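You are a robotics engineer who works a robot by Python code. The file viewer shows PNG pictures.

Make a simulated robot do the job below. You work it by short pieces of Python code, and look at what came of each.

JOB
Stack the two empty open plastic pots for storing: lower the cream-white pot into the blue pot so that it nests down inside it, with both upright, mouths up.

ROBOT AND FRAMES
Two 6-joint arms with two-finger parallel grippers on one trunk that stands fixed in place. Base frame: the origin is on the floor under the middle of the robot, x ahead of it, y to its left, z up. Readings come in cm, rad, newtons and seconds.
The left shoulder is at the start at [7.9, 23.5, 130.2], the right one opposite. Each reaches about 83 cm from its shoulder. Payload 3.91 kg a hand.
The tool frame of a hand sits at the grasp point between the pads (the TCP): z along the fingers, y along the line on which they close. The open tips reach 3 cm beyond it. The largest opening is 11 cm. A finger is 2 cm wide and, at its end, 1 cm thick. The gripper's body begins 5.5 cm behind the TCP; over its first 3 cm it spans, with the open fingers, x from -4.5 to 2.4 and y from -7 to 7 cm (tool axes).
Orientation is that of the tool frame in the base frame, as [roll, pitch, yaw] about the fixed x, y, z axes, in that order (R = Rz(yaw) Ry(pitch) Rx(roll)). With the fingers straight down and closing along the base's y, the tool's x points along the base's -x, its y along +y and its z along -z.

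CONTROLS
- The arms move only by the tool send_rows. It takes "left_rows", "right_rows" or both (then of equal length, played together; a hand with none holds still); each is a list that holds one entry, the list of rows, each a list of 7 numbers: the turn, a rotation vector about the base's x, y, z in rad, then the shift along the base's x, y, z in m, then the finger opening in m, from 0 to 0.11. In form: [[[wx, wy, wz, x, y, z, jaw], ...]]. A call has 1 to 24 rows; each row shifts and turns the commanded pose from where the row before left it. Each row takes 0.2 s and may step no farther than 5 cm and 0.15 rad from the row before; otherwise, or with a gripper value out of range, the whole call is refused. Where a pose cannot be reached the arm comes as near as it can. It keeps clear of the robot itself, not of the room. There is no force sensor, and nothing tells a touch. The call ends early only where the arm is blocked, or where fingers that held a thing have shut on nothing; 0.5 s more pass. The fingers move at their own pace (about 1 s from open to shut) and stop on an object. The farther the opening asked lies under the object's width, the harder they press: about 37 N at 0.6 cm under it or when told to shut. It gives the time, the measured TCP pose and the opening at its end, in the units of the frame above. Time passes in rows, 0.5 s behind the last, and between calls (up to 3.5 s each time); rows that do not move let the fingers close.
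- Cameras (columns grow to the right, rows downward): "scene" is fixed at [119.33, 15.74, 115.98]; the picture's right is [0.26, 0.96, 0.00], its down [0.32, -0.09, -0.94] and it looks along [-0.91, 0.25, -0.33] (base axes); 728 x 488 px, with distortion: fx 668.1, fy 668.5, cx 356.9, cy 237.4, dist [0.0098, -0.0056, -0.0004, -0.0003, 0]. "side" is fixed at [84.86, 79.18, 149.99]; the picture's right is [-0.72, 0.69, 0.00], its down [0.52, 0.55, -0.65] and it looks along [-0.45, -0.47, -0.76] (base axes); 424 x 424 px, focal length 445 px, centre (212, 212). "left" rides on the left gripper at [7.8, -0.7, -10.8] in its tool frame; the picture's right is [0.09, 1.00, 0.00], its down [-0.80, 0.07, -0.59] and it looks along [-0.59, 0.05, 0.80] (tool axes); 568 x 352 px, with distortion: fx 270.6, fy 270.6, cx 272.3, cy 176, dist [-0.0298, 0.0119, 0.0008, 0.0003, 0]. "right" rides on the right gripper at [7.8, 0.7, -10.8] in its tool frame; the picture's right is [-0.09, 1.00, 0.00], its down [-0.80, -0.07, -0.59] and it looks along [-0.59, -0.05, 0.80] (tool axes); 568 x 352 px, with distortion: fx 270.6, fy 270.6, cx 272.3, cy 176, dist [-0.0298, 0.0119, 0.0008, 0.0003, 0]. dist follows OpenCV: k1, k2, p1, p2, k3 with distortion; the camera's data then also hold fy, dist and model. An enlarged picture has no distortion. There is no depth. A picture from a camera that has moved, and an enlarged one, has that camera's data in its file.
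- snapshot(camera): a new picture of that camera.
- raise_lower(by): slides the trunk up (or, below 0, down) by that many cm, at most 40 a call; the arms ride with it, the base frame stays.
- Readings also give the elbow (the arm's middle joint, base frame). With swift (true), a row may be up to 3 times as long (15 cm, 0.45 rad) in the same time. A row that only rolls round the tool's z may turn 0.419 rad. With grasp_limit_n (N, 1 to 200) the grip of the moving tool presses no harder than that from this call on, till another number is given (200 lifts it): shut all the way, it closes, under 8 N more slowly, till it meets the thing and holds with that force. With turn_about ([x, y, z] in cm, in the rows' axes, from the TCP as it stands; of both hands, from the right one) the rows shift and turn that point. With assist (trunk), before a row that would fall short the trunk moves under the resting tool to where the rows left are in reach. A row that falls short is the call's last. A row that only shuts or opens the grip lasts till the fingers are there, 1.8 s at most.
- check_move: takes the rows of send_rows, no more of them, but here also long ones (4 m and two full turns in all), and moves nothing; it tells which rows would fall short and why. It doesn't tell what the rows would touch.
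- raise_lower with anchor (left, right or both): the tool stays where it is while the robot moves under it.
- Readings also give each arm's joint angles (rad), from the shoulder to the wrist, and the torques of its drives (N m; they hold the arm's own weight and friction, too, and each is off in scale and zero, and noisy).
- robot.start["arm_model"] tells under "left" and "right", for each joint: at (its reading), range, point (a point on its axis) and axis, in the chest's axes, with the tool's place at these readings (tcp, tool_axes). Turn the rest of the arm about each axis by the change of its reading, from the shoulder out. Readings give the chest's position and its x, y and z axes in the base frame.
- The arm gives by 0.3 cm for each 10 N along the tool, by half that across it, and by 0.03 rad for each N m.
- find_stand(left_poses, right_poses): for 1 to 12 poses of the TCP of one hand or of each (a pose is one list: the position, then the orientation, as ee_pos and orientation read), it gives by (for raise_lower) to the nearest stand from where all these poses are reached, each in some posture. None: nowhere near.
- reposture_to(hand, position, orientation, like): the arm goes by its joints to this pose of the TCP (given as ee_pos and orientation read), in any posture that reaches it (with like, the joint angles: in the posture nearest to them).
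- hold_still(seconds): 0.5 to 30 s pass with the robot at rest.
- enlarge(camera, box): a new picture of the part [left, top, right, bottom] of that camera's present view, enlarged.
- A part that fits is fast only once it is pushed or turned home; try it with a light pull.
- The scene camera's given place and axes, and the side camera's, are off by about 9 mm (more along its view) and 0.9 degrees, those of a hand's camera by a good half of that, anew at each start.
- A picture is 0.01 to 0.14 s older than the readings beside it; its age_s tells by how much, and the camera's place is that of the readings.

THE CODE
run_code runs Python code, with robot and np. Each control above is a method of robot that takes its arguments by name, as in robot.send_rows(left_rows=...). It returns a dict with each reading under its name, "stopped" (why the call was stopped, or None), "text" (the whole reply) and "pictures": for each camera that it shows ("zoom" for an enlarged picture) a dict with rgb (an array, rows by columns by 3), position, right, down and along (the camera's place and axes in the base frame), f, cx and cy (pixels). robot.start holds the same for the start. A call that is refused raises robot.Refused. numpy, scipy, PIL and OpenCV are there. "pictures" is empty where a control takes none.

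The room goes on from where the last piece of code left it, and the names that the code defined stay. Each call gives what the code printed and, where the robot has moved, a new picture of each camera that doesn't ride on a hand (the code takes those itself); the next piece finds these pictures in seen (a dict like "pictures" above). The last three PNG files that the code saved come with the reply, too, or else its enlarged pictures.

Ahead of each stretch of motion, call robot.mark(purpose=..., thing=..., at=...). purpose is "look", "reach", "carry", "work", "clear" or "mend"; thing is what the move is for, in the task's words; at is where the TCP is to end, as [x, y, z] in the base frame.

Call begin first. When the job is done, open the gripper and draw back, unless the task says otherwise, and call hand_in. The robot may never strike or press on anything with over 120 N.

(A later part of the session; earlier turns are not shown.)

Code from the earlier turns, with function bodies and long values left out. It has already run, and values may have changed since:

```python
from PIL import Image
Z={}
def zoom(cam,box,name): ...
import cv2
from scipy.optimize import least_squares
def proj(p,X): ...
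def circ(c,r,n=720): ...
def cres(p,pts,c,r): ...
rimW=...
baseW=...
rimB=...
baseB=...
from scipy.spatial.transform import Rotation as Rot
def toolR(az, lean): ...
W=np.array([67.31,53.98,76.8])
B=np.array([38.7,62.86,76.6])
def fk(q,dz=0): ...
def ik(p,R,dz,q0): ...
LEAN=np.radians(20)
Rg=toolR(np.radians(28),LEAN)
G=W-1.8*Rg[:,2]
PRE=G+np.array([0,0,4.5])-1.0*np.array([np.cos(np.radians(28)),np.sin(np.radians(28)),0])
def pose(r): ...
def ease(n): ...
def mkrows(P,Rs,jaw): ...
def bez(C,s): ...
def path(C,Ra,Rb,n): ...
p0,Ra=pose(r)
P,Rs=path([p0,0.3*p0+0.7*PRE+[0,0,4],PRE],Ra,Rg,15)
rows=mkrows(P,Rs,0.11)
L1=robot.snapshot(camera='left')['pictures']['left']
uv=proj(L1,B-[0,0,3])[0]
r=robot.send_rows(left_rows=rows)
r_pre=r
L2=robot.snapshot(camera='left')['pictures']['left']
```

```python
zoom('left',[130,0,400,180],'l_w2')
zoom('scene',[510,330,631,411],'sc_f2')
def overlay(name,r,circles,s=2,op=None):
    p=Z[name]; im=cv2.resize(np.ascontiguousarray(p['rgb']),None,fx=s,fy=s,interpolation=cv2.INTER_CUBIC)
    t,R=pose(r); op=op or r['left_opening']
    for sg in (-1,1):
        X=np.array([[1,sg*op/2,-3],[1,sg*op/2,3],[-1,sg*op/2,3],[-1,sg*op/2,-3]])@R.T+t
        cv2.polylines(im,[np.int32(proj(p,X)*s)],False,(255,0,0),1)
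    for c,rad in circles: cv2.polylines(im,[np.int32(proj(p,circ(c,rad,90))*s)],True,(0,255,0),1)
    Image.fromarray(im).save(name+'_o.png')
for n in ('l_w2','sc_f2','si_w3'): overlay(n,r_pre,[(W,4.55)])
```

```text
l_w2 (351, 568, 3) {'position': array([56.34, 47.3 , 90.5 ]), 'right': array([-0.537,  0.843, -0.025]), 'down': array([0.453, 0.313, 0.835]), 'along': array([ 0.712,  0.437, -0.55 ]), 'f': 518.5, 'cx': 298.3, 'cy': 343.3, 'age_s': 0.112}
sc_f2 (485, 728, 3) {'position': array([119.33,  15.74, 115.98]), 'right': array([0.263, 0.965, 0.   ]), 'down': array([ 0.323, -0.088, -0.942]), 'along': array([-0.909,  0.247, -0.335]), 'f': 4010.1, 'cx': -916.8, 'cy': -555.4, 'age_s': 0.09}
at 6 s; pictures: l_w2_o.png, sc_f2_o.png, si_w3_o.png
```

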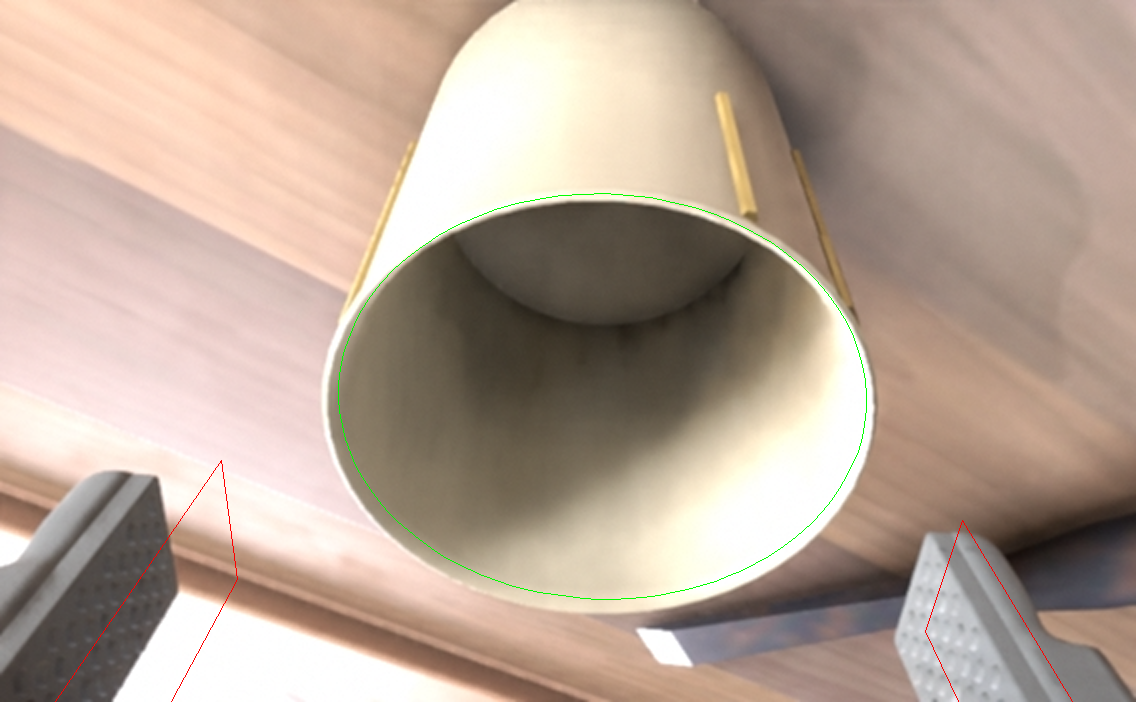

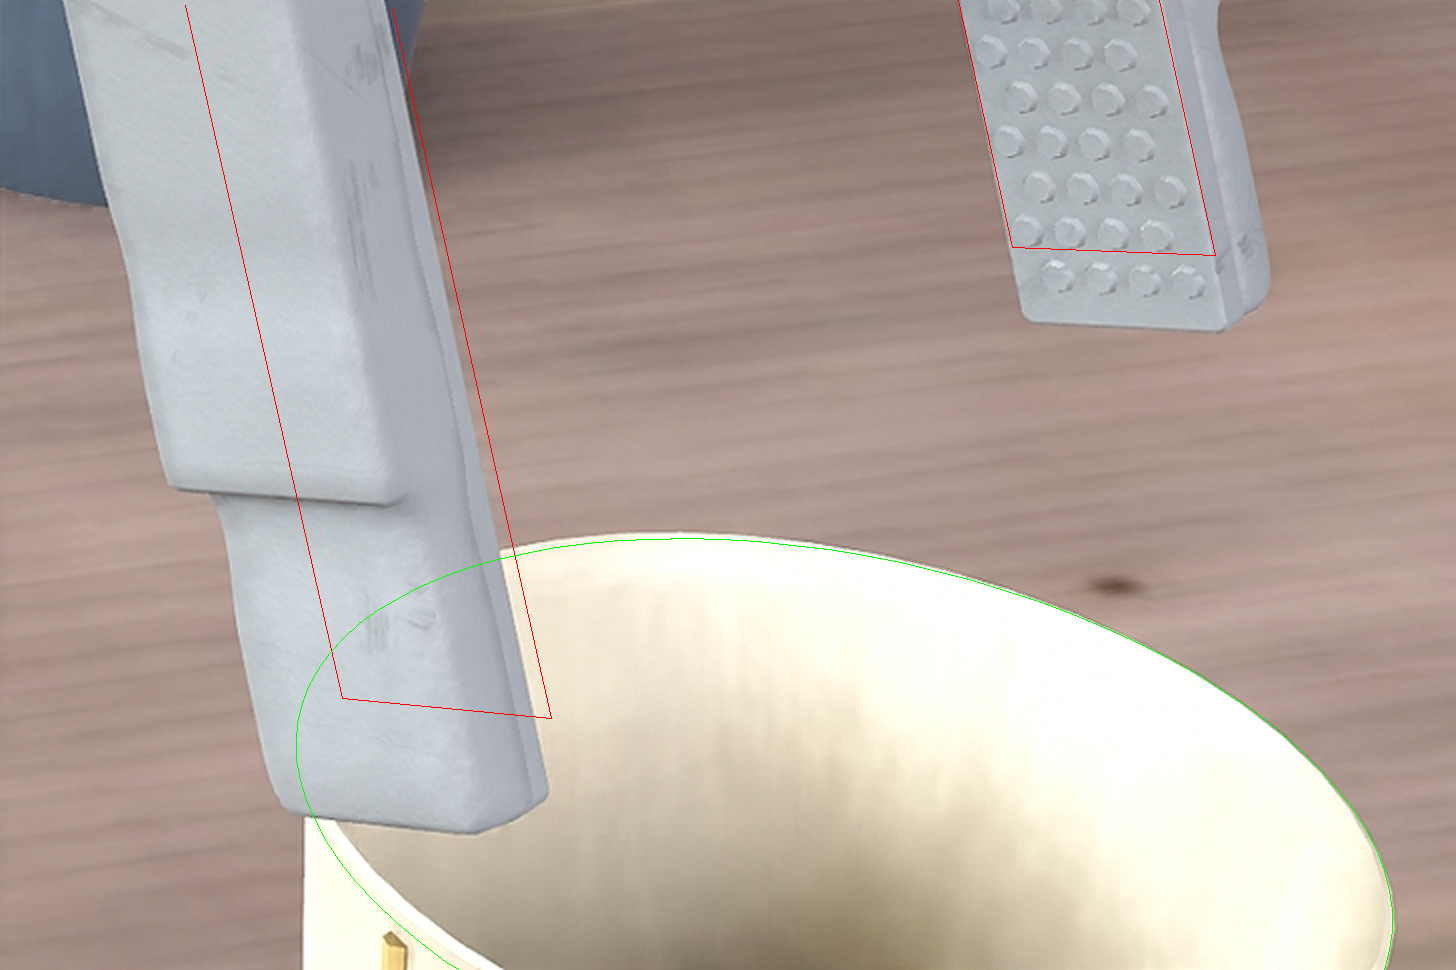

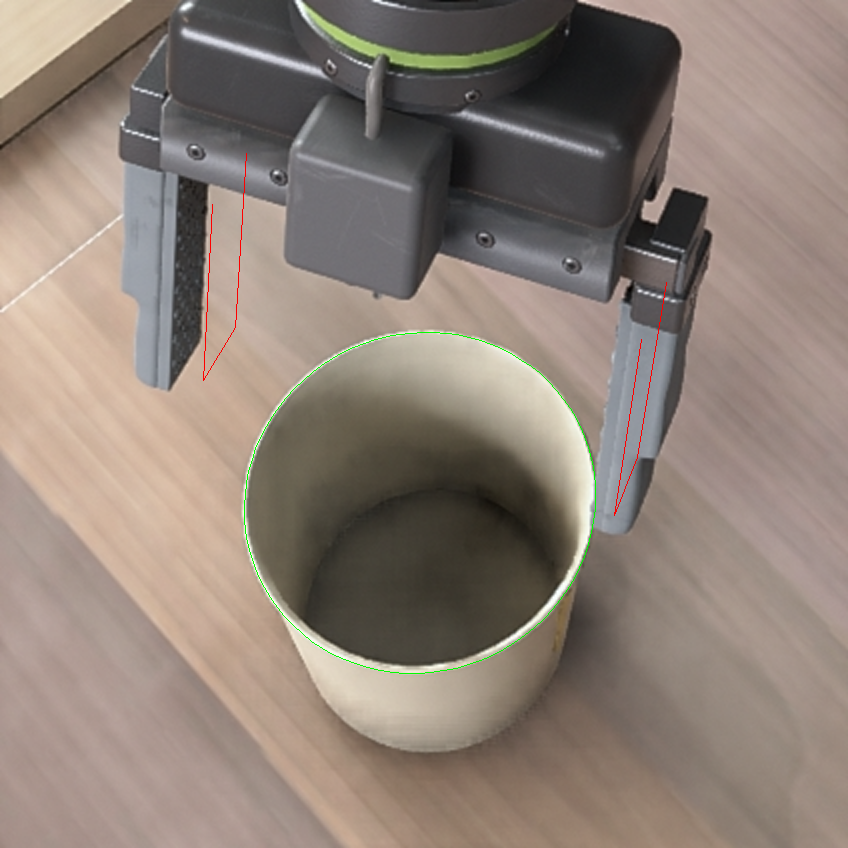

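```python
def pert(p,d):
    q=dict(p);Rm=Rot.from_rotvec(d[3:]).as_matrix()
    q['position']=p['position']+d[:3]
    for k in('right','down','along'): q[k]=Rm@p[k]
    return q
t,Rt=pose(r_pre)
tips={'l_w2':[((1,-1),(158,476)),((-1,-1),(178,592)),((1,1),(926,533)),((-1,1),(895,640))],
'sc_f2':[((1,1),(1025,323)),((-1,1),(1228,333)),((-1,-1),(551,798))],
'si_w3':[((1,-1),(201,340)),((-1,-1),(169,390)),((-1,1),(591,528))]}
rimL=np.array([(321,400),(330,345),(335,465),(390,540),(470,588),(540,607),(610,611),(700,598),(780,560),(845,495),(875,405),(865,345)])/2
def F(x):
    c=x[:3];rad=x[3];gap=x[4];off=x[5:8];dr=x[8:11];D=x[11:].reshape(3,6)
    Rr=Rot.from_rotvec(dr).as_matrix()@Rt
    res=[off/0.8,dr/0.01,[(gap-11.2)/0.1]]
    for i,(tn,rn,rp,sp,sr) in enumerate((('l_w2','l_w2',rimL,0.3,0.005),('sc_f2','sc_w',rimW['sc_w'],0.55,0.009),('si_w3','si_w',rimW['si_w'],0.55,0.009))):
        X=np.array([[a*1.0,b*gap/2,3] for (a,b),_ in tips[tn]])@Rr.T+t+off
        res.append((proj(pert(Z[tn],D[i]),X)-np.array([u for _,u in tips[tn]])/2).ravel()/1.5)
        res.append(cres(pert(Z[rn],D[i]),rp,c,rad)/1.5)
        res+= [D[i,:3]/sp,D[i,3:]/sr]
    return np.concatenate(res)
s=least_squares(F,np.r_[W,4.55,11.2,np.zeros(24)])
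x=s.x;print(x[:5],'off',x[5:8],'dr',x[8:11],x[11:].reshape(3,6),np.std(s.fun))
Wr=x[:3]-x[5:8]; print('pot rim centre in reading frame',Wr,' in tool',Rt.T@(Wr-t))
cov=np.linalg.inv(s.jac.T@s.jac);A=np.zeros((3,len(x)));A[:,:3]=np.eye(3);A[:,5:8]=-np.eye(3);print(np.sqrt(np.diag(A@cov@A.T)))
Dcam=x[11:].reshape(3,6); x_pre=x.copy()
```

```text
[66.915 53.978 77.388  4.555 11.225] off [ 0.279 -0.352  0.193] dr [-0.002 -0.003  0.005] [[-0.021  0.236 -0.135  0.004  0.001  0.001]
 [-0.113 -0.438  0.12   0.015 -0.001  0.005]
 [ 0.053 -0.191  0.243  0.001  0.006 -0.001]] 0.5889016633102737
pot rim centre in reading frame [66.635 54.33  77.195]  in tool [0.723 0.727 5.717]
[0.034 0.031 0.032]
at 6 s; pictures: none, as the robot has not moved
```

```python
c=x_pre[:3]
pl=pert(Z['l_w2'],Dcam[0]);ps=pert(Z['sc_w'],Dcam[1]);pi=pert(Z['si_w'],Dcam[2])
inn_l=np.array([(456,238),(480,272),(530,308),(605,325),(670,315),(720,286),(750,245)])/2
inn_s=[(117,270),(130,223),(160,189),(220,169),(270,180),(305,210),(320,245)]
s=least_squares(lambda w:np.r_[cres(pl,inn_l,[w[2],w[3],w[0]],w[1]),cres(pi,inn_s,[w[2],w[3],w[0]],w[1])],[69,3.5,c[0],c[1]]);print('inner floor',s.x,np.std(s.fun))
s=least_squares(lambda w:np.r_[cres(ps,baseW['sc_w'],[w[2],w[3],w[0]],w[1]),cres(pi,baseW['si_w'],[w[2],w[3],w[0]],w[1])],[69,3.5,c[0],c[1]]);print('outer base',s.x,np.std(s.fun))
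# silhouette profile from scene zoom
im=Z['sc_w']['rgb'].astype(float); g=im[...,1]
def ray(p,u,v):
    d=p['along']+p['right']*(u-p['cx'])/p['f']+p['down']*(v-p['cy'])/p['f'];return d/np.linalg.norm(d)
def rz(p,u,v):
    d=ray(p,u,v);k=((c[:2]-p['position'][:2])@d[:2])/(d[:2]@d[:2]);X=p['position']+k*d
    return np.linalg.norm(X[:2]-c[:2]),X[2]-c[2]
for v in range(120,380,20):
    gr=np.diff(g[v-1:v+2,180:205].mean(0));u=180+gr.argmax()+1;print('L',v,u,np.round(rz(ps,u,v),2))
for v in range(190,440,20):
    u0=int(532-(v-200)*0.305);gr=np.diff(g[v,u0-12:u0+12]);u=u0-12+gr.argmin()+1;print('R',v,u,np.round(rz(ps,u,v),2))
zoom('left',[190,40,290,130],'l_rim')
```

```text
inner floor [69.581  3.523 66.907 54.028] 0.6882258603077708
outer base [69.059  3.768 66.825 54.   ] 0.7125615014037607
L 120 191 [ 4.55 -0.24]
L 140 194 [ 4.4  -0.87]
L 160 194 [ 4.34 -1.51]
L 180 194 [ 4.27 -2.16]
L 200 193 [ 4.24 -2.81]
L 220 193 [ 4.17 -3.47]
L 240 193 [ 4.1  -4.13]
L 260 192 [ 4.07 -4.79]
L 280 192 [ 4.   -5.46]
L 300 192 [ 3.93 -6.13]
L 320 192 [ 3.86 -6.8 ]
L 340 191 [ 3.82 -7.48]
L 360 191 [ 3.76 -8.16]
R 190 537 [ 4.59 -0.16]
R 210 518 [ 4.21 -0.92]
R 230 520 [ 4.34 -1.51]
R 250 515 [ 4.3  -2.17]
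R 270 509 [ 4.24 -2.83]
R 290 503 [ 4.17 -3.5 ]
R 310 497 [ 4.11 -4.18]
R 330 491 [ 4.04 -4.86]
R 350 485 [ 3.98 -5.54]
R 370 480 [ 3.94 -6.22]
R 390 474 [ 3.87 -6.92]
R 410 468 [ 3.8  -7.62]
R 430 462 [ 3.74 -8.32]
l_rim (351, 568, 3) {'position': array([56.34, 47.3 , 90.5 ]), 'right': array([-0.537,  0.843, -0.025]), 'down': array([0.453, 0.313, 0.835]), 'along': array([ 0.712,  0.437, -0.55 ]), 'f': 1038.9, 'cx': 409.4, 'cy': 527.7, 'age_s': 0.112}
at 6 s; pictures: l_rim.png
```

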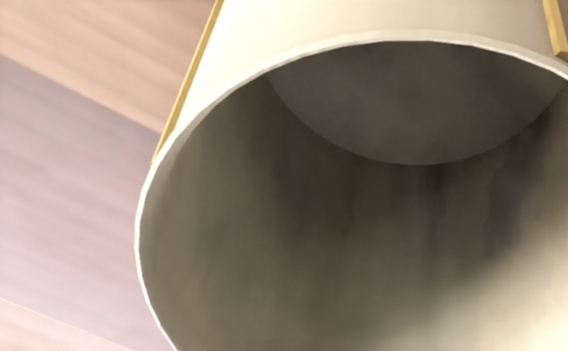

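```python
G=Wr-1.8*Rt[:,2]
robot.mark(purpose='reach',thing='cream-white pot',at=[float(x) for x in G])
mid=G+[0,0,2.8]
P,Rs=path([t,mid,G],Rt,Rt,5)
r=robot.send_rows(left_rows=mkrows(P,Rs,0.11)); print(G,r['text']); r_g=r
zoom('left',[120,30,420,230],'l_w4');zoom('scene',[505,345,655,445],'sc_w4');zoom('side',[120,290,240,410],'si_w4')
```

```text
[66.092 54.037 78.886] t: 7.4
left_ee_pos: [66.11, 54.1, 79.02]
left_orientation: [3.137, 0.35, -2.66]
left_opening: 10.99
left_joint angles: [0.73, 0.63, 0.0, 0.745, 0.442, -1.236, 0.215]
left_joint torques: [16.09, 10.2, -0.07, 5.76, -0.14, 0.33, 0.16]
left_elbow: [32.57, 41.79, 98.68]
right_ee_pos: [59.22, 9.62, 95.38]
right_orientation: [-3.14, -0.003, 3.14]
right_opening: 11.01
right_joint angles: [1.155, -0.396, 0.0, 0.93, -0.044, -2.018, 0.564]
right_joint torques: [15.3, -1.7, 0.09, 5.22, -0.01, -0.01, -0.04]
right_elbow: [36.08, -5.0, 103.64]
left joints allow a turn about the tool's z of: [3.142, -2.793]
trunk travel left (down, up): [-66.7, 27.3]
chest position: [0.64, 0.26, 117.17]
chest axes: [[1.0, 0.0, -0.0051], [0.0, 1.0, -0.0026], [0.0051, 0.0026, 1.0]]
l_w4 (351, 568, 3) {'position': array([56.62, 48.31, 86.53]), 'right': array([-0.537,  0.843, -0.024]), 'down': array([0.454, 0.313, 0.834]), 'along': array([ 0.711,  0.437, -0.551]), 'f': 468.2, 'cx': 288.1, 'cy': 256.7, 'age_s': 0.095}
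sc_w4 (485, 728, 3) {'position': array([119.33,  15.74, 115.98]), 'right': array([0.263, 0.965, 0.   ]), 'down': array([ 0.323, -0.088, -0.942]), 'along': array([-0.909,  0.247, -0.335]), 'f': 3245.4, 'cx': -718.5, 'cy': -521.8, 'age_s': 0.106}
si_w4 (424, 424, 3) {'position': array([ 84.86,  79.18, 149.99]), 'right': array([-0.724,  0.69 ,  0.   ]), 'down': array([ 0.525,  0.551, -0.649]), 'along': array([-0.447, -0.47 , -0.761]), 'f': 1573.4, 'cx': 325.1, 'cy': -275.6, 'age_s': 0.103}
at 7 s; pictures: scene, side, l_w4.png, sc_w4.png, si_w4.png
```

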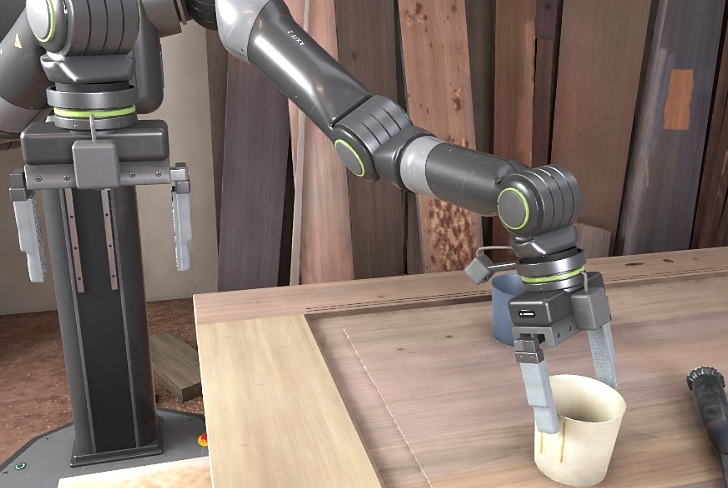

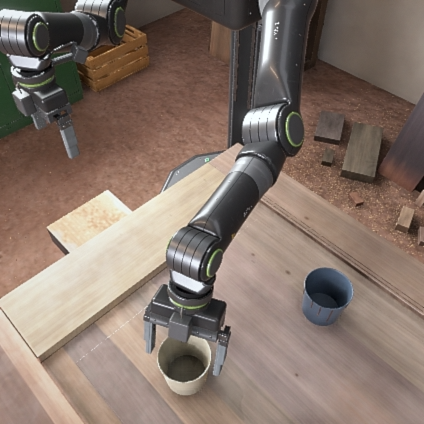

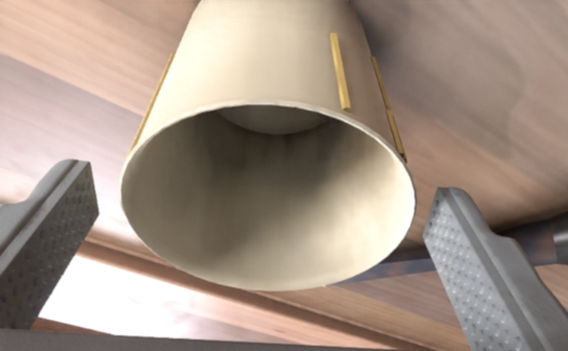

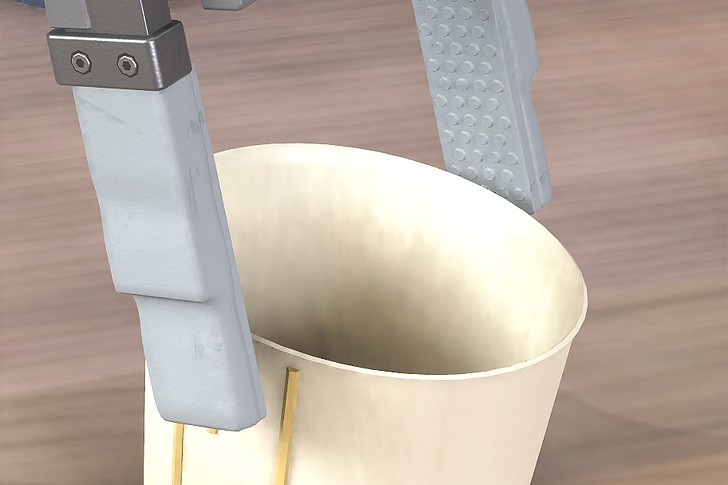

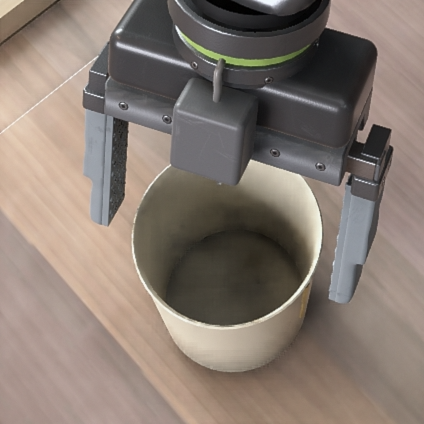

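```python
r=robot.send_rows(left_rows=[[[0,0,0,0,0,0,0.0]]],grasp_limit_n=12); print(r['text']); r_c=r
zoom('left',[120,30,420,230],'l_w5');zoom('scene',[505,345,655,488],'sc_w5');zoom('side',[120,290,240,410],'si_w5')
```

```text
t: 9.4
left_ee_pos: [66.17, 53.99, 78.98]
left_orientation: [3.139, 0.348, -2.653]
left_opening: 8.98
left_joint angles: [0.733, 0.628, 0.0, 0.74, 0.44, -1.234, 0.218]
left_joint torques: [16.61, 10.61, -0.05, 5.58, -0.19, 0.3, 0.14]
left_elbow: [32.24, 41.66, 98.77]
right_ee_pos: [59.23, 9.63, 95.37]
right_orientation: [-3.14, -0.003, 3.14]
right_opening: 11.01
right_joint angles: [1.155, -0.396, 0.0, 0.93, -0.044, -2.018, 0.564]
right_joint torques: [15.33, -1.68, -0.07, 5.05, -0.03, -0.07, 0.09]
right_elbow: [36.08, -5.0, 103.64]
left joints allow a turn about the tool's z of: [3.142, -2.793]
trunk travel left (down, up): [-66.7, 27.3]
chest position: [0.65, 0.26, 117.17]
chest axes: [[1.0, 0.0, -0.0051], [0.0, 1.0, -0.0026], [0.0051, 0.0026, 1.0]]
l_w5 (351, 568, 3) {'position': array([56.83, 48.21, 86.57]), 'right': array([-0.542,  0.84 , -0.026]), 'down': array([0.452, 0.318, 0.833]), 'along': array([ 0.708,  0.44 , -0.552]), 'f': 468.2, 'cx': 288.1, 'cy': 256.7, 'age_s': 0.089}
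sc_w5 (485, 728, 3) {'position': array([119.33,  15.74, 115.98]), 'right': array([0.263, 0.965, 0.   ]), 'down': array([ 0.323, -0.088, -0.942]), 'along': array([-0.909,  0.247, -0.335]), 'f': 2270.1, 'cx': -393.2, 'cy': -365.1, 'age_s': 0.1}
si_w5 (424, 424, 3) {'position': array([ 84.86,  79.18, 149.99]), 'right': array([-0.724,  0.69 ,  0.   ]), 'down': array([ 0.525,  0.551, -0.649]), 'along': array([-0.447, -0.47 , -0.761]), 'f': 1573.4, 'cx': 325.1, 'cy': -275.6, 'age_s': 0.097}
at 9 s; pictures: scene, side, l_w5.png, sc_w5.png, si_w5.png
```

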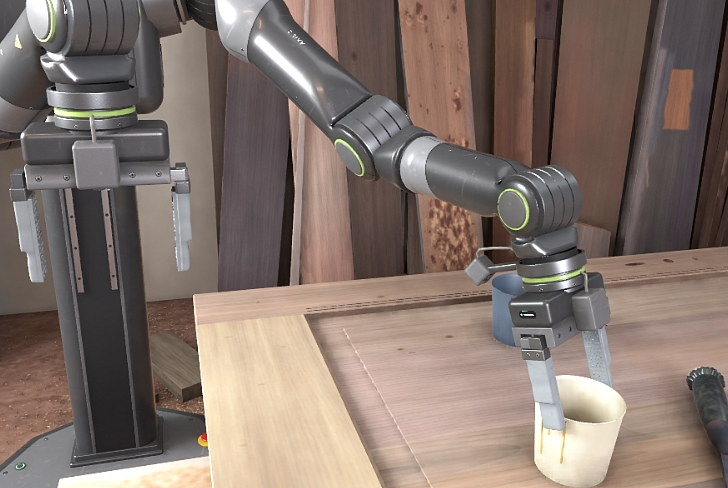

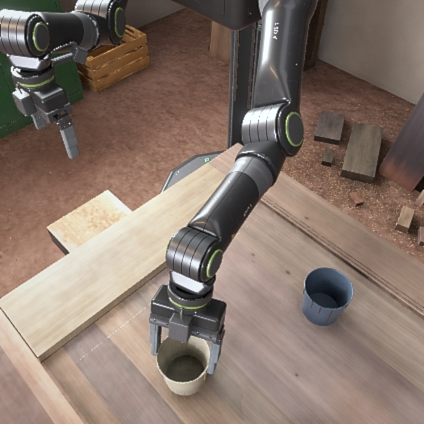

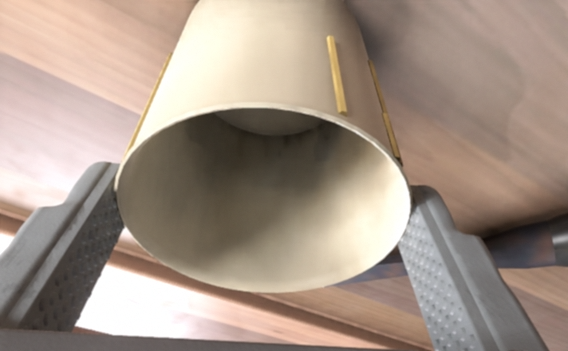

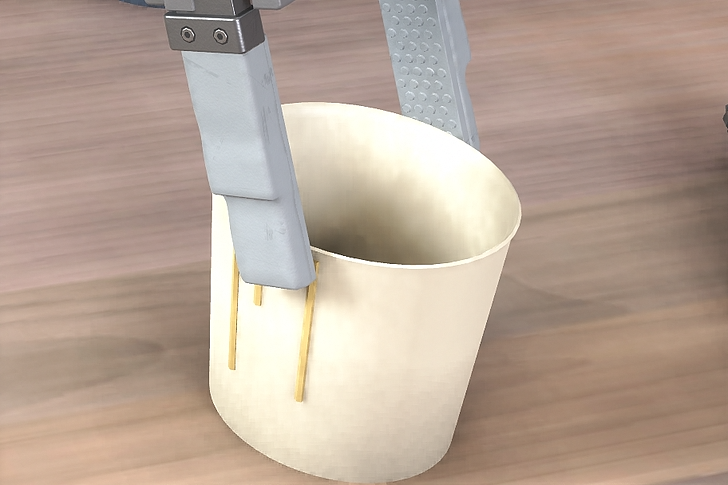

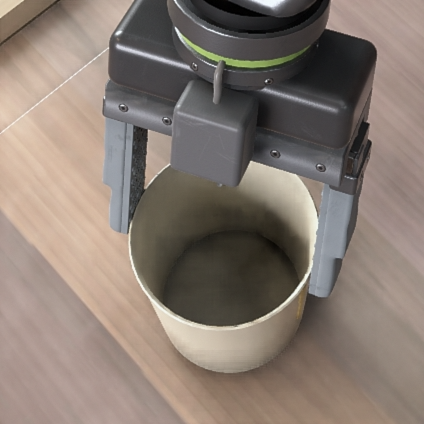

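```python
t,Rt=pose(r_c)
Br=np.array([38.2,63.3,77.1])
Rb=Rot.from_euler('z',np.radians(32)).as_matrix()@Rt
H=Br+[0,0,10.4]-1.9*Rb[:,2]
P,Rs=path([t,t+[0,0,14],0.75*H+0.25*np.r_[t[:2],H[2]]+[0,0,3.5],H],Rt,Rb,20)
rows=mkrows(P,Rs,0.0)
print(np.array(P)); ck=robot.check_move(left_rows=rows)['text'];print(ck)
if 'every row' in ck:
    robot.mark(purpose='carry',thing='cream-white pot',at=[float(x) for x in H-[0,0,8]])
    r=robot.send_rows(left_rows=rows); print(r['text']); r_h=r
    zoom('left',[120,0,420,230],'l_6');zoom('scene',[450,195,600,355],'sc_6');zoom('side',[280,215,400,335],'si_6')
```

```text
[[66.17  53.99  78.98 ]
 [66.168 53.991 79.203]
 [66.141 53.999 79.867]
 [66.02  54.036 80.948]
 [65.689 54.139 82.393]
 [65.001 54.351 84.091]
 [63.824 54.715 85.865]
 [62.126 55.24  87.51 ]
 [59.986 55.902 88.88 ]
 [57.54  56.658 89.923]
 [54.921 57.468 90.645]
 [52.244 58.296 91.079]
 [49.607 59.111 91.266]
 [47.096 59.887 91.249]
 [44.785 60.602 91.068]
 [42.738 61.235 90.768]
 [41.01  61.769 90.393]
 [39.641 62.192 89.995]
 [38.66  62.496 89.635]
 [38.074 62.677 89.379]
 [37.88  62.736 89.286]]
every row is in reach
t: 13.9
left_ee_pos: [37.85, 62.94, 89.34]
left_orientation: [3.137, 0.35, -2.095]
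left_opening: 8.97
left_joint angles: [-0.298, 1.525, 0.0, 1.77, 1.124, -1.18, 1.297]
left_joint torques: [5.26, 14.91, -0.07, 0.25, -0.37, 0.02, 0.16]
left_elbow: [6.62, 58.29, 115.52]
right_ee_pos: [59.21, 9.62, 95.38]
right_orientation: [-3.14, -0.003, 3.14]
right_opening: 11.01
right_joint angles: [1.157, -0.393, 0.0, 0.923, -0.038, -2.014, 0.564]
right_joint torques: [15.29, -1.81, 0.23, 5.37, -0.13, -0.05, 0.03]
right_elbow: [35.98, -5.2, 103.9]
left joints allow a turn about the tool's z of: [4.189, -1.745]
trunk travel left (down, up): [-66.7, 27.3]
chest position: [0.37, 0.33, 117.26]
chest axes: [[1.0, 0.0, -0.0036], [0.0, 1.0, -0.0033], [0.0036, 0.0033, 1.0]]
l_6 (351, 568, 3) {'position': array([32.81, 52.98, 96.84]), 'right': array([-0.905,  0.424, -0.025]), 'down': array([0.215, 0.509, 0.833]), 'along': array([ 0.366,  0.749, -0.552]), 'f': 406.4, 'cx': 287.6, 'cy': 269.1, 'age_s': 0.092}
sc_6 (485, 728, 3) {'position': array([119.33,  15.74, 115.98]), 'right': array([0.263, 0.965, 0.   ]), 'down': array([ 0.323, -0.088, -0.942]), 'along': array([-0.909,  0.247, -0.335]), 'f': 2027.9, 'cx': -146.0, 'cy': 128.4, 'age_s': 0.103}
si_6 (424, 424, 3) {'position': array([ 84.86,  79.18, 149.99]), 'right': array([-0.724,  0.69 ,  0.   ]), 'down': array([ 0.525,  0.551, -0.649]), 'along': array([-0.447, -0.47 , -0.761]), 'f': 1573.4, 'cx': -240.3, 'cy': -10.6, 'age_s': 0.1}
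at 14 s; pictures: scene, side, l_6.png, sc_6.png, si_6.png
```

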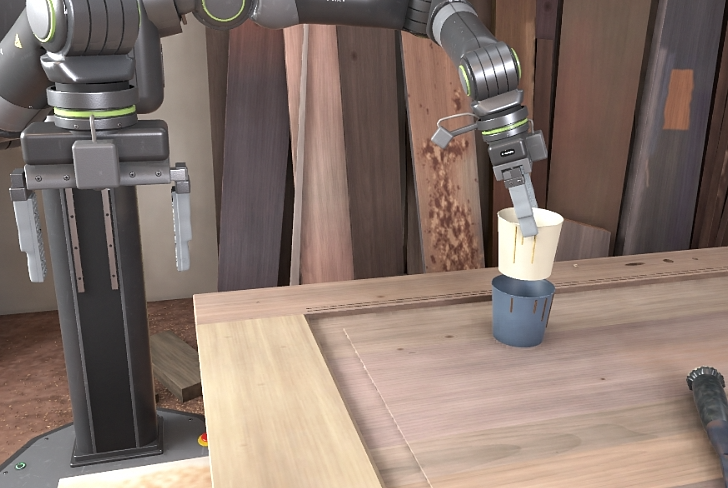

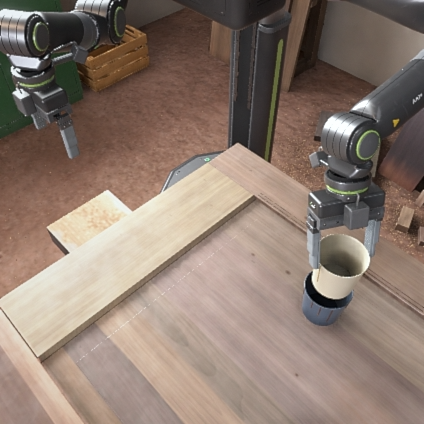

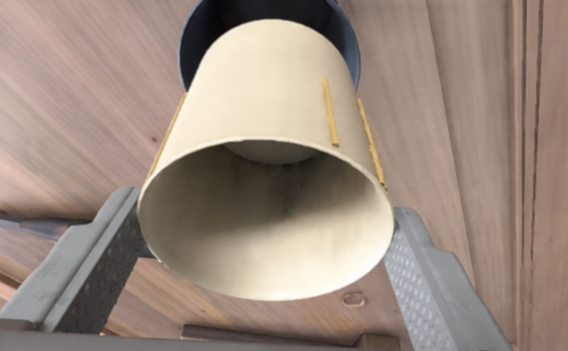

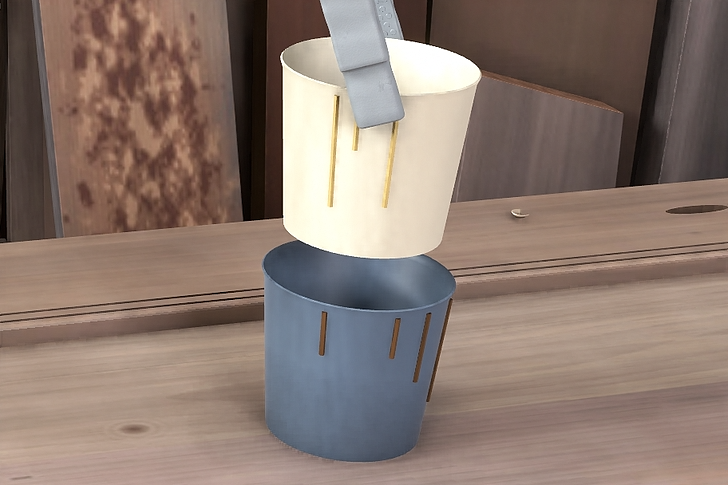

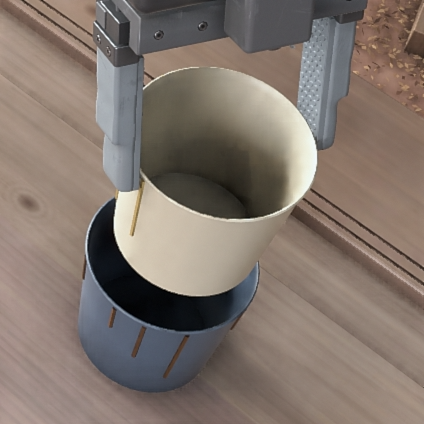

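```python
zoom('scene',[460,203,595,298],'sc_7');zoom('side',[292,230,388,326],'si_7');zoom('left',[160,0,360,200],'l_7')
for n in ('sc_7','si_7','l_7'):
    Image.fromarray(cv2.resize(np.ascontiguousarray(Z[n]['rgb']),None,fx=2,fy=2,interpolation=cv2.INTER_CUBIC)).save(n+'.png')
```

```text
sc_7 (485, 728, 3) {'position': array([119.33,  15.74, 115.98]), 'right': array([0.263, 0.965, 0.   ]), 'down': array([ 0.323, -0.088, -0.942]), 'along': array([-0.909,  0.247, -0.335]), 'f': 3416.1, 'cx': -507.9, 'cy': 175.6, 'age_s': 0.103}
si_7 (424, 424, 3) {'position': array([ 84.86,  79.18, 149.99]), 'right': array([-0.724,  0.69 ,  0.   ]), 'down': array([ 0.525,  0.551, -0.649]), 'along': array([-0.447, -0.47 , -0.761]), 'f': 1966.7, 'cx': -353.3, 'cy': -79.5, 'age_s': 0.1}
l_7 (351, 568, 3) {'position': array([32.81, 52.98, 96.84]), 'right': array([-0.905,  0.424, -0.025]), 'down': array([0.215, 0.509, 0.833]), 'along': array([ 0.366,  0.749, -0.552]), 'f': 468.0, 'cx': 305.7, 'cy': 309.3, 'age_s': 0.092}
at 14 s; pictures: sc_7.png, si_7.png, l_7.png
```

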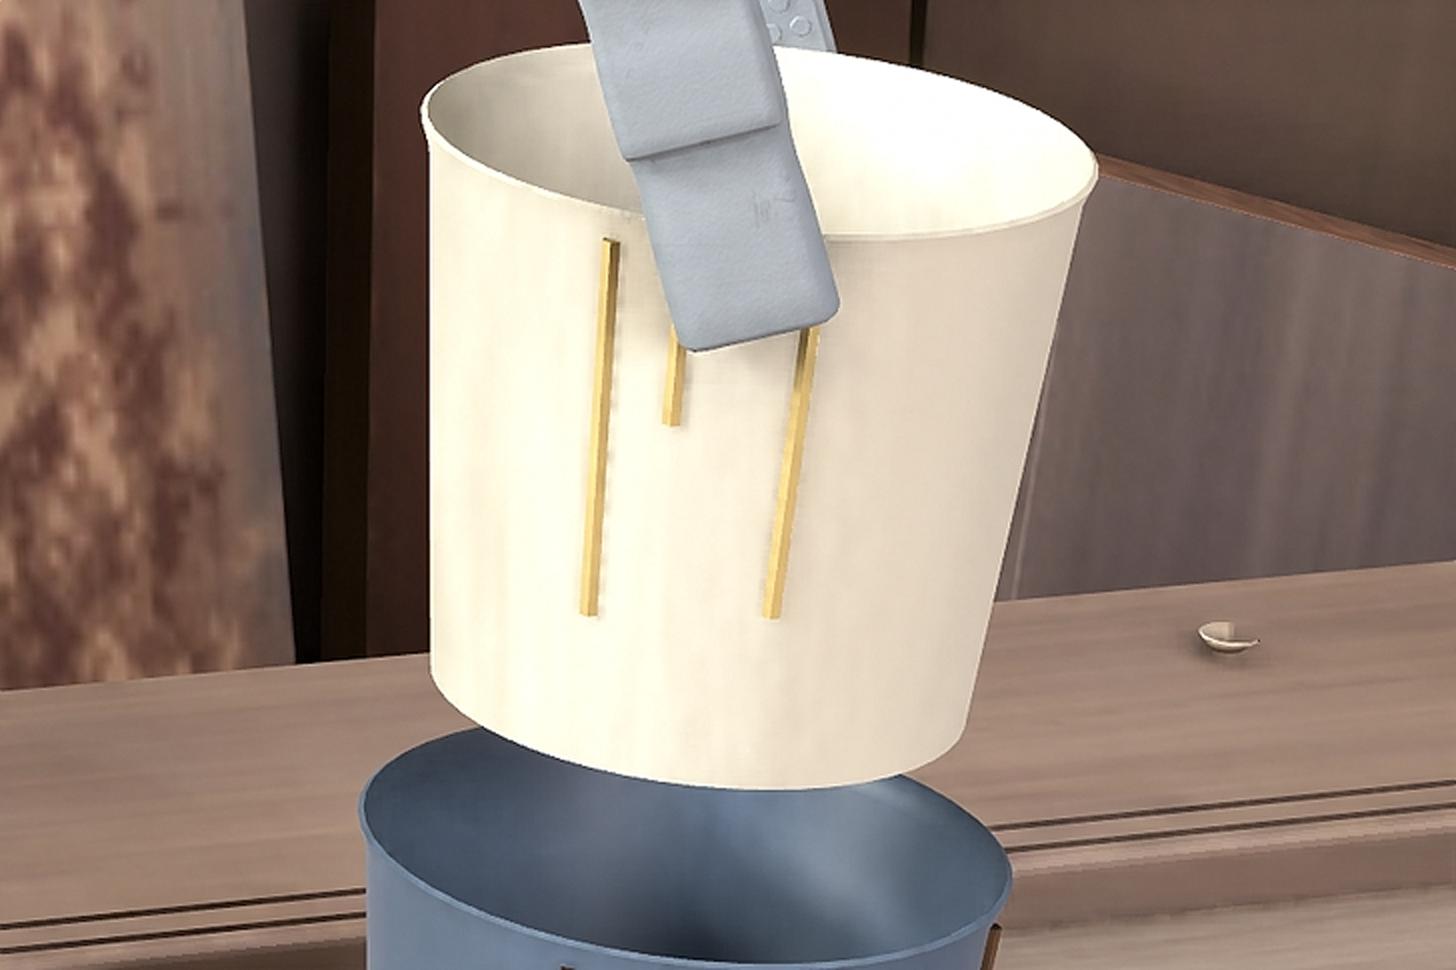

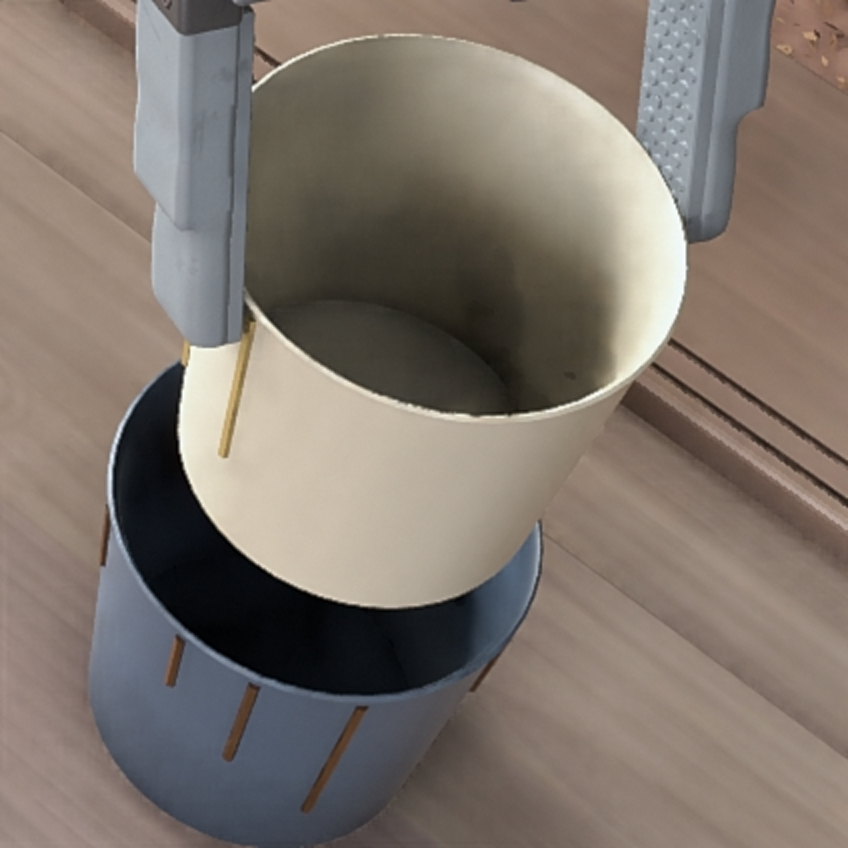

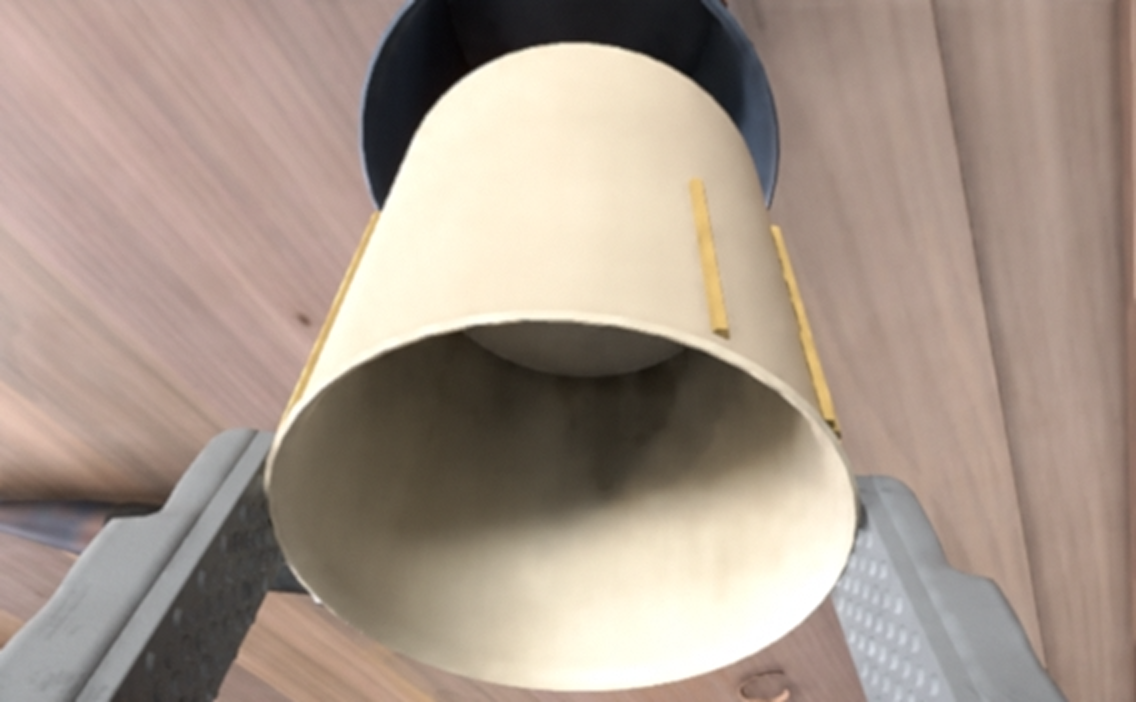

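```python
h=lambda a:np.array(a,float)/2
obs=[ # cam, picture, circle, points
(1,'sc_7','Wr',h([(420,112),(440,82),(500,56),(570,44),(850,55),(960,82),(1050,118),(1099,172),(1060,212),(980,234),(880,241),(600,212),(500,181),(450,153)])),
(1,'sc_7','Wb',h([(440,694),(490,730),(560,761),(660,784),(760,790),(860,783),(920,766),(955,742)])),
(1,'sc_7','Br',h([(358,808),(380,769),(440,738),(930,790),(990,834),(1013,878),(1000,910),(920,952),(600,945),(480,910),(390,860)])),
(2,'si_7','Wr',h([(265,77),(330,44),(400,34),(480,44),(560,78),(630,133),(675,205),(688,265),(665,345),(590,406),(500,424),(400,410),(320,371),(265,322)])),
(2,'si_7','Wb',h([(182,455),(205,512),(260,568),(330,601),(390,608),(450,599),(500,570)])),
(2,'si_7','Br',h([(170,369),(130,407),(108,470),(118,550),(160,618),(230,673),(350,702),(440,688),(510,640),(543,555)])),
(0,'l_7','Wr',h([(265,480),(280,550),(340,620),(440,670),(585,691),(720,670),(810,615),(858,510),(835,440),(290,420)])),
(0,'l_7','Wb',h([(430,111),(470,73),(520,50),(580,42),(640,53),(690,80),(730,119)])),
(0,'l_7','Br',h([(408,3),(375,52),(359,125),(368,190),(728,10),(765,70),(780,140),(773,195)])),
(1,'sc_b','Br',rimB['sc_b']),(2,'si_b','Br',rimB['si_b']),(1,'sc_b','Bb',baseB['sc_b']),(2,'si_b','Bb',baseB['si_b']),
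(1,'sc_w','W0r',rimW['sc_w']),(2,'si_w','W0r',rimW['si_w']),(1,'sc_w','W0b',baseW['sc_w']),(2,'si_w','W0b',baseW['si_w'])]
th,Rh=pose(r_h);tc,Rc=pose(r_c)
dmove=(th+1.9*Rh[:,2])-(tc+1.9*Rc[:,2])
def F2(x):
    wr,wb,br,w0=x[0:3],x[3:6],x[6:9],x[9:12];rw,rwb,rb,rbb,hb=x[12:17];D=x[17:].reshape(3,6)
    hw=wr[2]-wb[2]
    C={'Wr':(wr,rw),'Wb':(wb,rwb),'Br':(br,rb),'Bb':(br-[0,0,hb],rbb),'W0r':(w0,rw),'W0b':(w0-[0,0,hw],rwb)}
    res=[cres(pert(Z[n],D[i]),p,*C[k])/1.2 for i,n,k,p in obs]
    res+=[D[0,:3]/0.7,D[0,3:]/0.01,(D[1:,:3]-Dcam[1:,:3]).ravel()/0.5,(D[1:,3:]-Dcam[1:,3:]).ravel()/0.008,(wr-w0-dmove)/0.4,[((w0[2]-hw)-(br[2]-hb))/0.05]]
    return np.concatenate(res)
s=least_squares(F2,np.r_[38.5,63,87.5,38.5,63,79,38.5,63,77,x_pre[:3],4.55,3.75,4.55,3.75,8.4,np.zeros(6),Dcam[1:].ravel()],loss='soft_l1')
x=s.x;x_h=x.copy();print(x[:12].reshape(4,3),x[12:17],x[17:].reshape(3,6),np.std(s.fun))
print('blue - cream rim',x[6:9]-x[:3],'blue - cream base',x[6:9]-x[3:6])
```

```text
[[38.68  62.999 88.095]
 [38.674 62.997 79.863]
 [38.989 62.903 77.705]
 [67.253 54.125 77.735]] [4.544 3.721 4.543 3.737 8.224] [[ 0.054 -0.293  0.249  0.008  0.006 -0.   ]
 [-0.158 -0.506 -0.026  0.022 -0.001  0.002]
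 [ 0.07   0.035  0.264 -0.001  0.003 -0.002]] 0.6543132529757316
blue - cream rim [  0.309  -0.097 -10.39 ] blue - cream base [ 0.315 -0.095 -2.158]
at 14 s; pictures: none, as the robot has not moved
```

```python
t,Rt=pose(r_h)
d=np.array([0.31,-0.10,-7.3]);E=t+d
robot.mark(purpose='carry',thing='cream-white pot',at=[float(x) for x in E])
P,Rs=path([t,t+[d[0],d[1],-0.8],t+[d[0],d[1],-1.6],E],Rt,Rt,11)
r=robot.send_rows(left_rows=mkrows(P,Rs,0.0)); print(E,r['text']); r_l=r
zoom('scene',[463,250,590,352],'sc_8');zoom('side',[288,250,374,336],'si_8');zoom('left',[160,0,360,200],'l_8')
for n in ('sc_8','si_8','l_8'):
    Image.fromarray(cv2.resize(np.ascontiguousarray(Z[n]['rgb']),None,fx=2,fy=2,interpolation=cv2.INTER_CUBIC)).save(n+'.png')
```

```text
[38.16 62.84 82.04] t: 16.3
left_ee_pos: [38.26, 62.72, 82.51]
left_orientation: [3.134, 0.355, -2.095]
left_opening: 9.0
left_joint angles: [-0.183, 1.222, 0.0, 1.676, 0.876, -1.283, 1.175]
left_joint torques: [2.47, 11.36, -0.08, 0.98, 0.14, 0.04, 0.1]
left_elbow: [5.88, 56.45, 105.3]
right_ee_pos: [59.15, 9.47, 95.28]
right_orientation: [-3.14, -0.003, 3.14]
right_opening: 11.01
right_joint angles: [1.159, -0.393, 0.0, 0.916, -0.038, -2.009, 0.565]
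right_joint torques: [15.87, -1.75, 0.39, 5.12, -0.05, 0.0, 0.11]
right_elbow: [36.28, -5.07, 104.47]
left joints allow a turn about the tool's z of: [4.014, -1.745]
trunk travel left (down, up): [-66.7, 27.3]
chest position: [0.33, 0.19, 117.18]
chest axes: [[1.0, 0.0, -0.0027], [0.0, 1.0, -0.0019], [0.0027, 0.0019, 1.0]]
sc_8 (485, 728, 3) {'position': array([119.33,  15.74, 115.98]), 'right': array([0.263, 0.965, 0.   ]), 'down': array([ 0.323, -0.088, -0.942]), 'along': array([-0.909,  0.247, -0.335]), 'f': 3179.3, 'cx': -442.6, 'cy': -59.9, 'age_s': 0.079}
si_8 (424, 424, 3) {'position': array([ 84.86,  79.18, 149.99]), 'right': array([-0.724,  0.69 ,  0.   ]), 'down': array([ 0.525,  0.551, -0.649]), 'along': array([-0.447, -0.47 , -0.761]), 'f': 2195.4, 'cx': -374.7, 'cy': -187.3, 'age_s': 0.076}
l_8 (351, 568, 3) {'position': array([33.27, 52.75, 89.9 ]), 'right': array([-0.905,  0.424, -0.025]), 'down': array([0.214, 0.505, 0.837]), 'along': array([ 0.367,  0.752, -0.547]), 'f': 468.0, 'cx': 305.7, 'cy': 309.3, 'age_s': 0.101}
at 16 s; pictures: scene, side, sc_8.png, si_8.png, l_8.png
```

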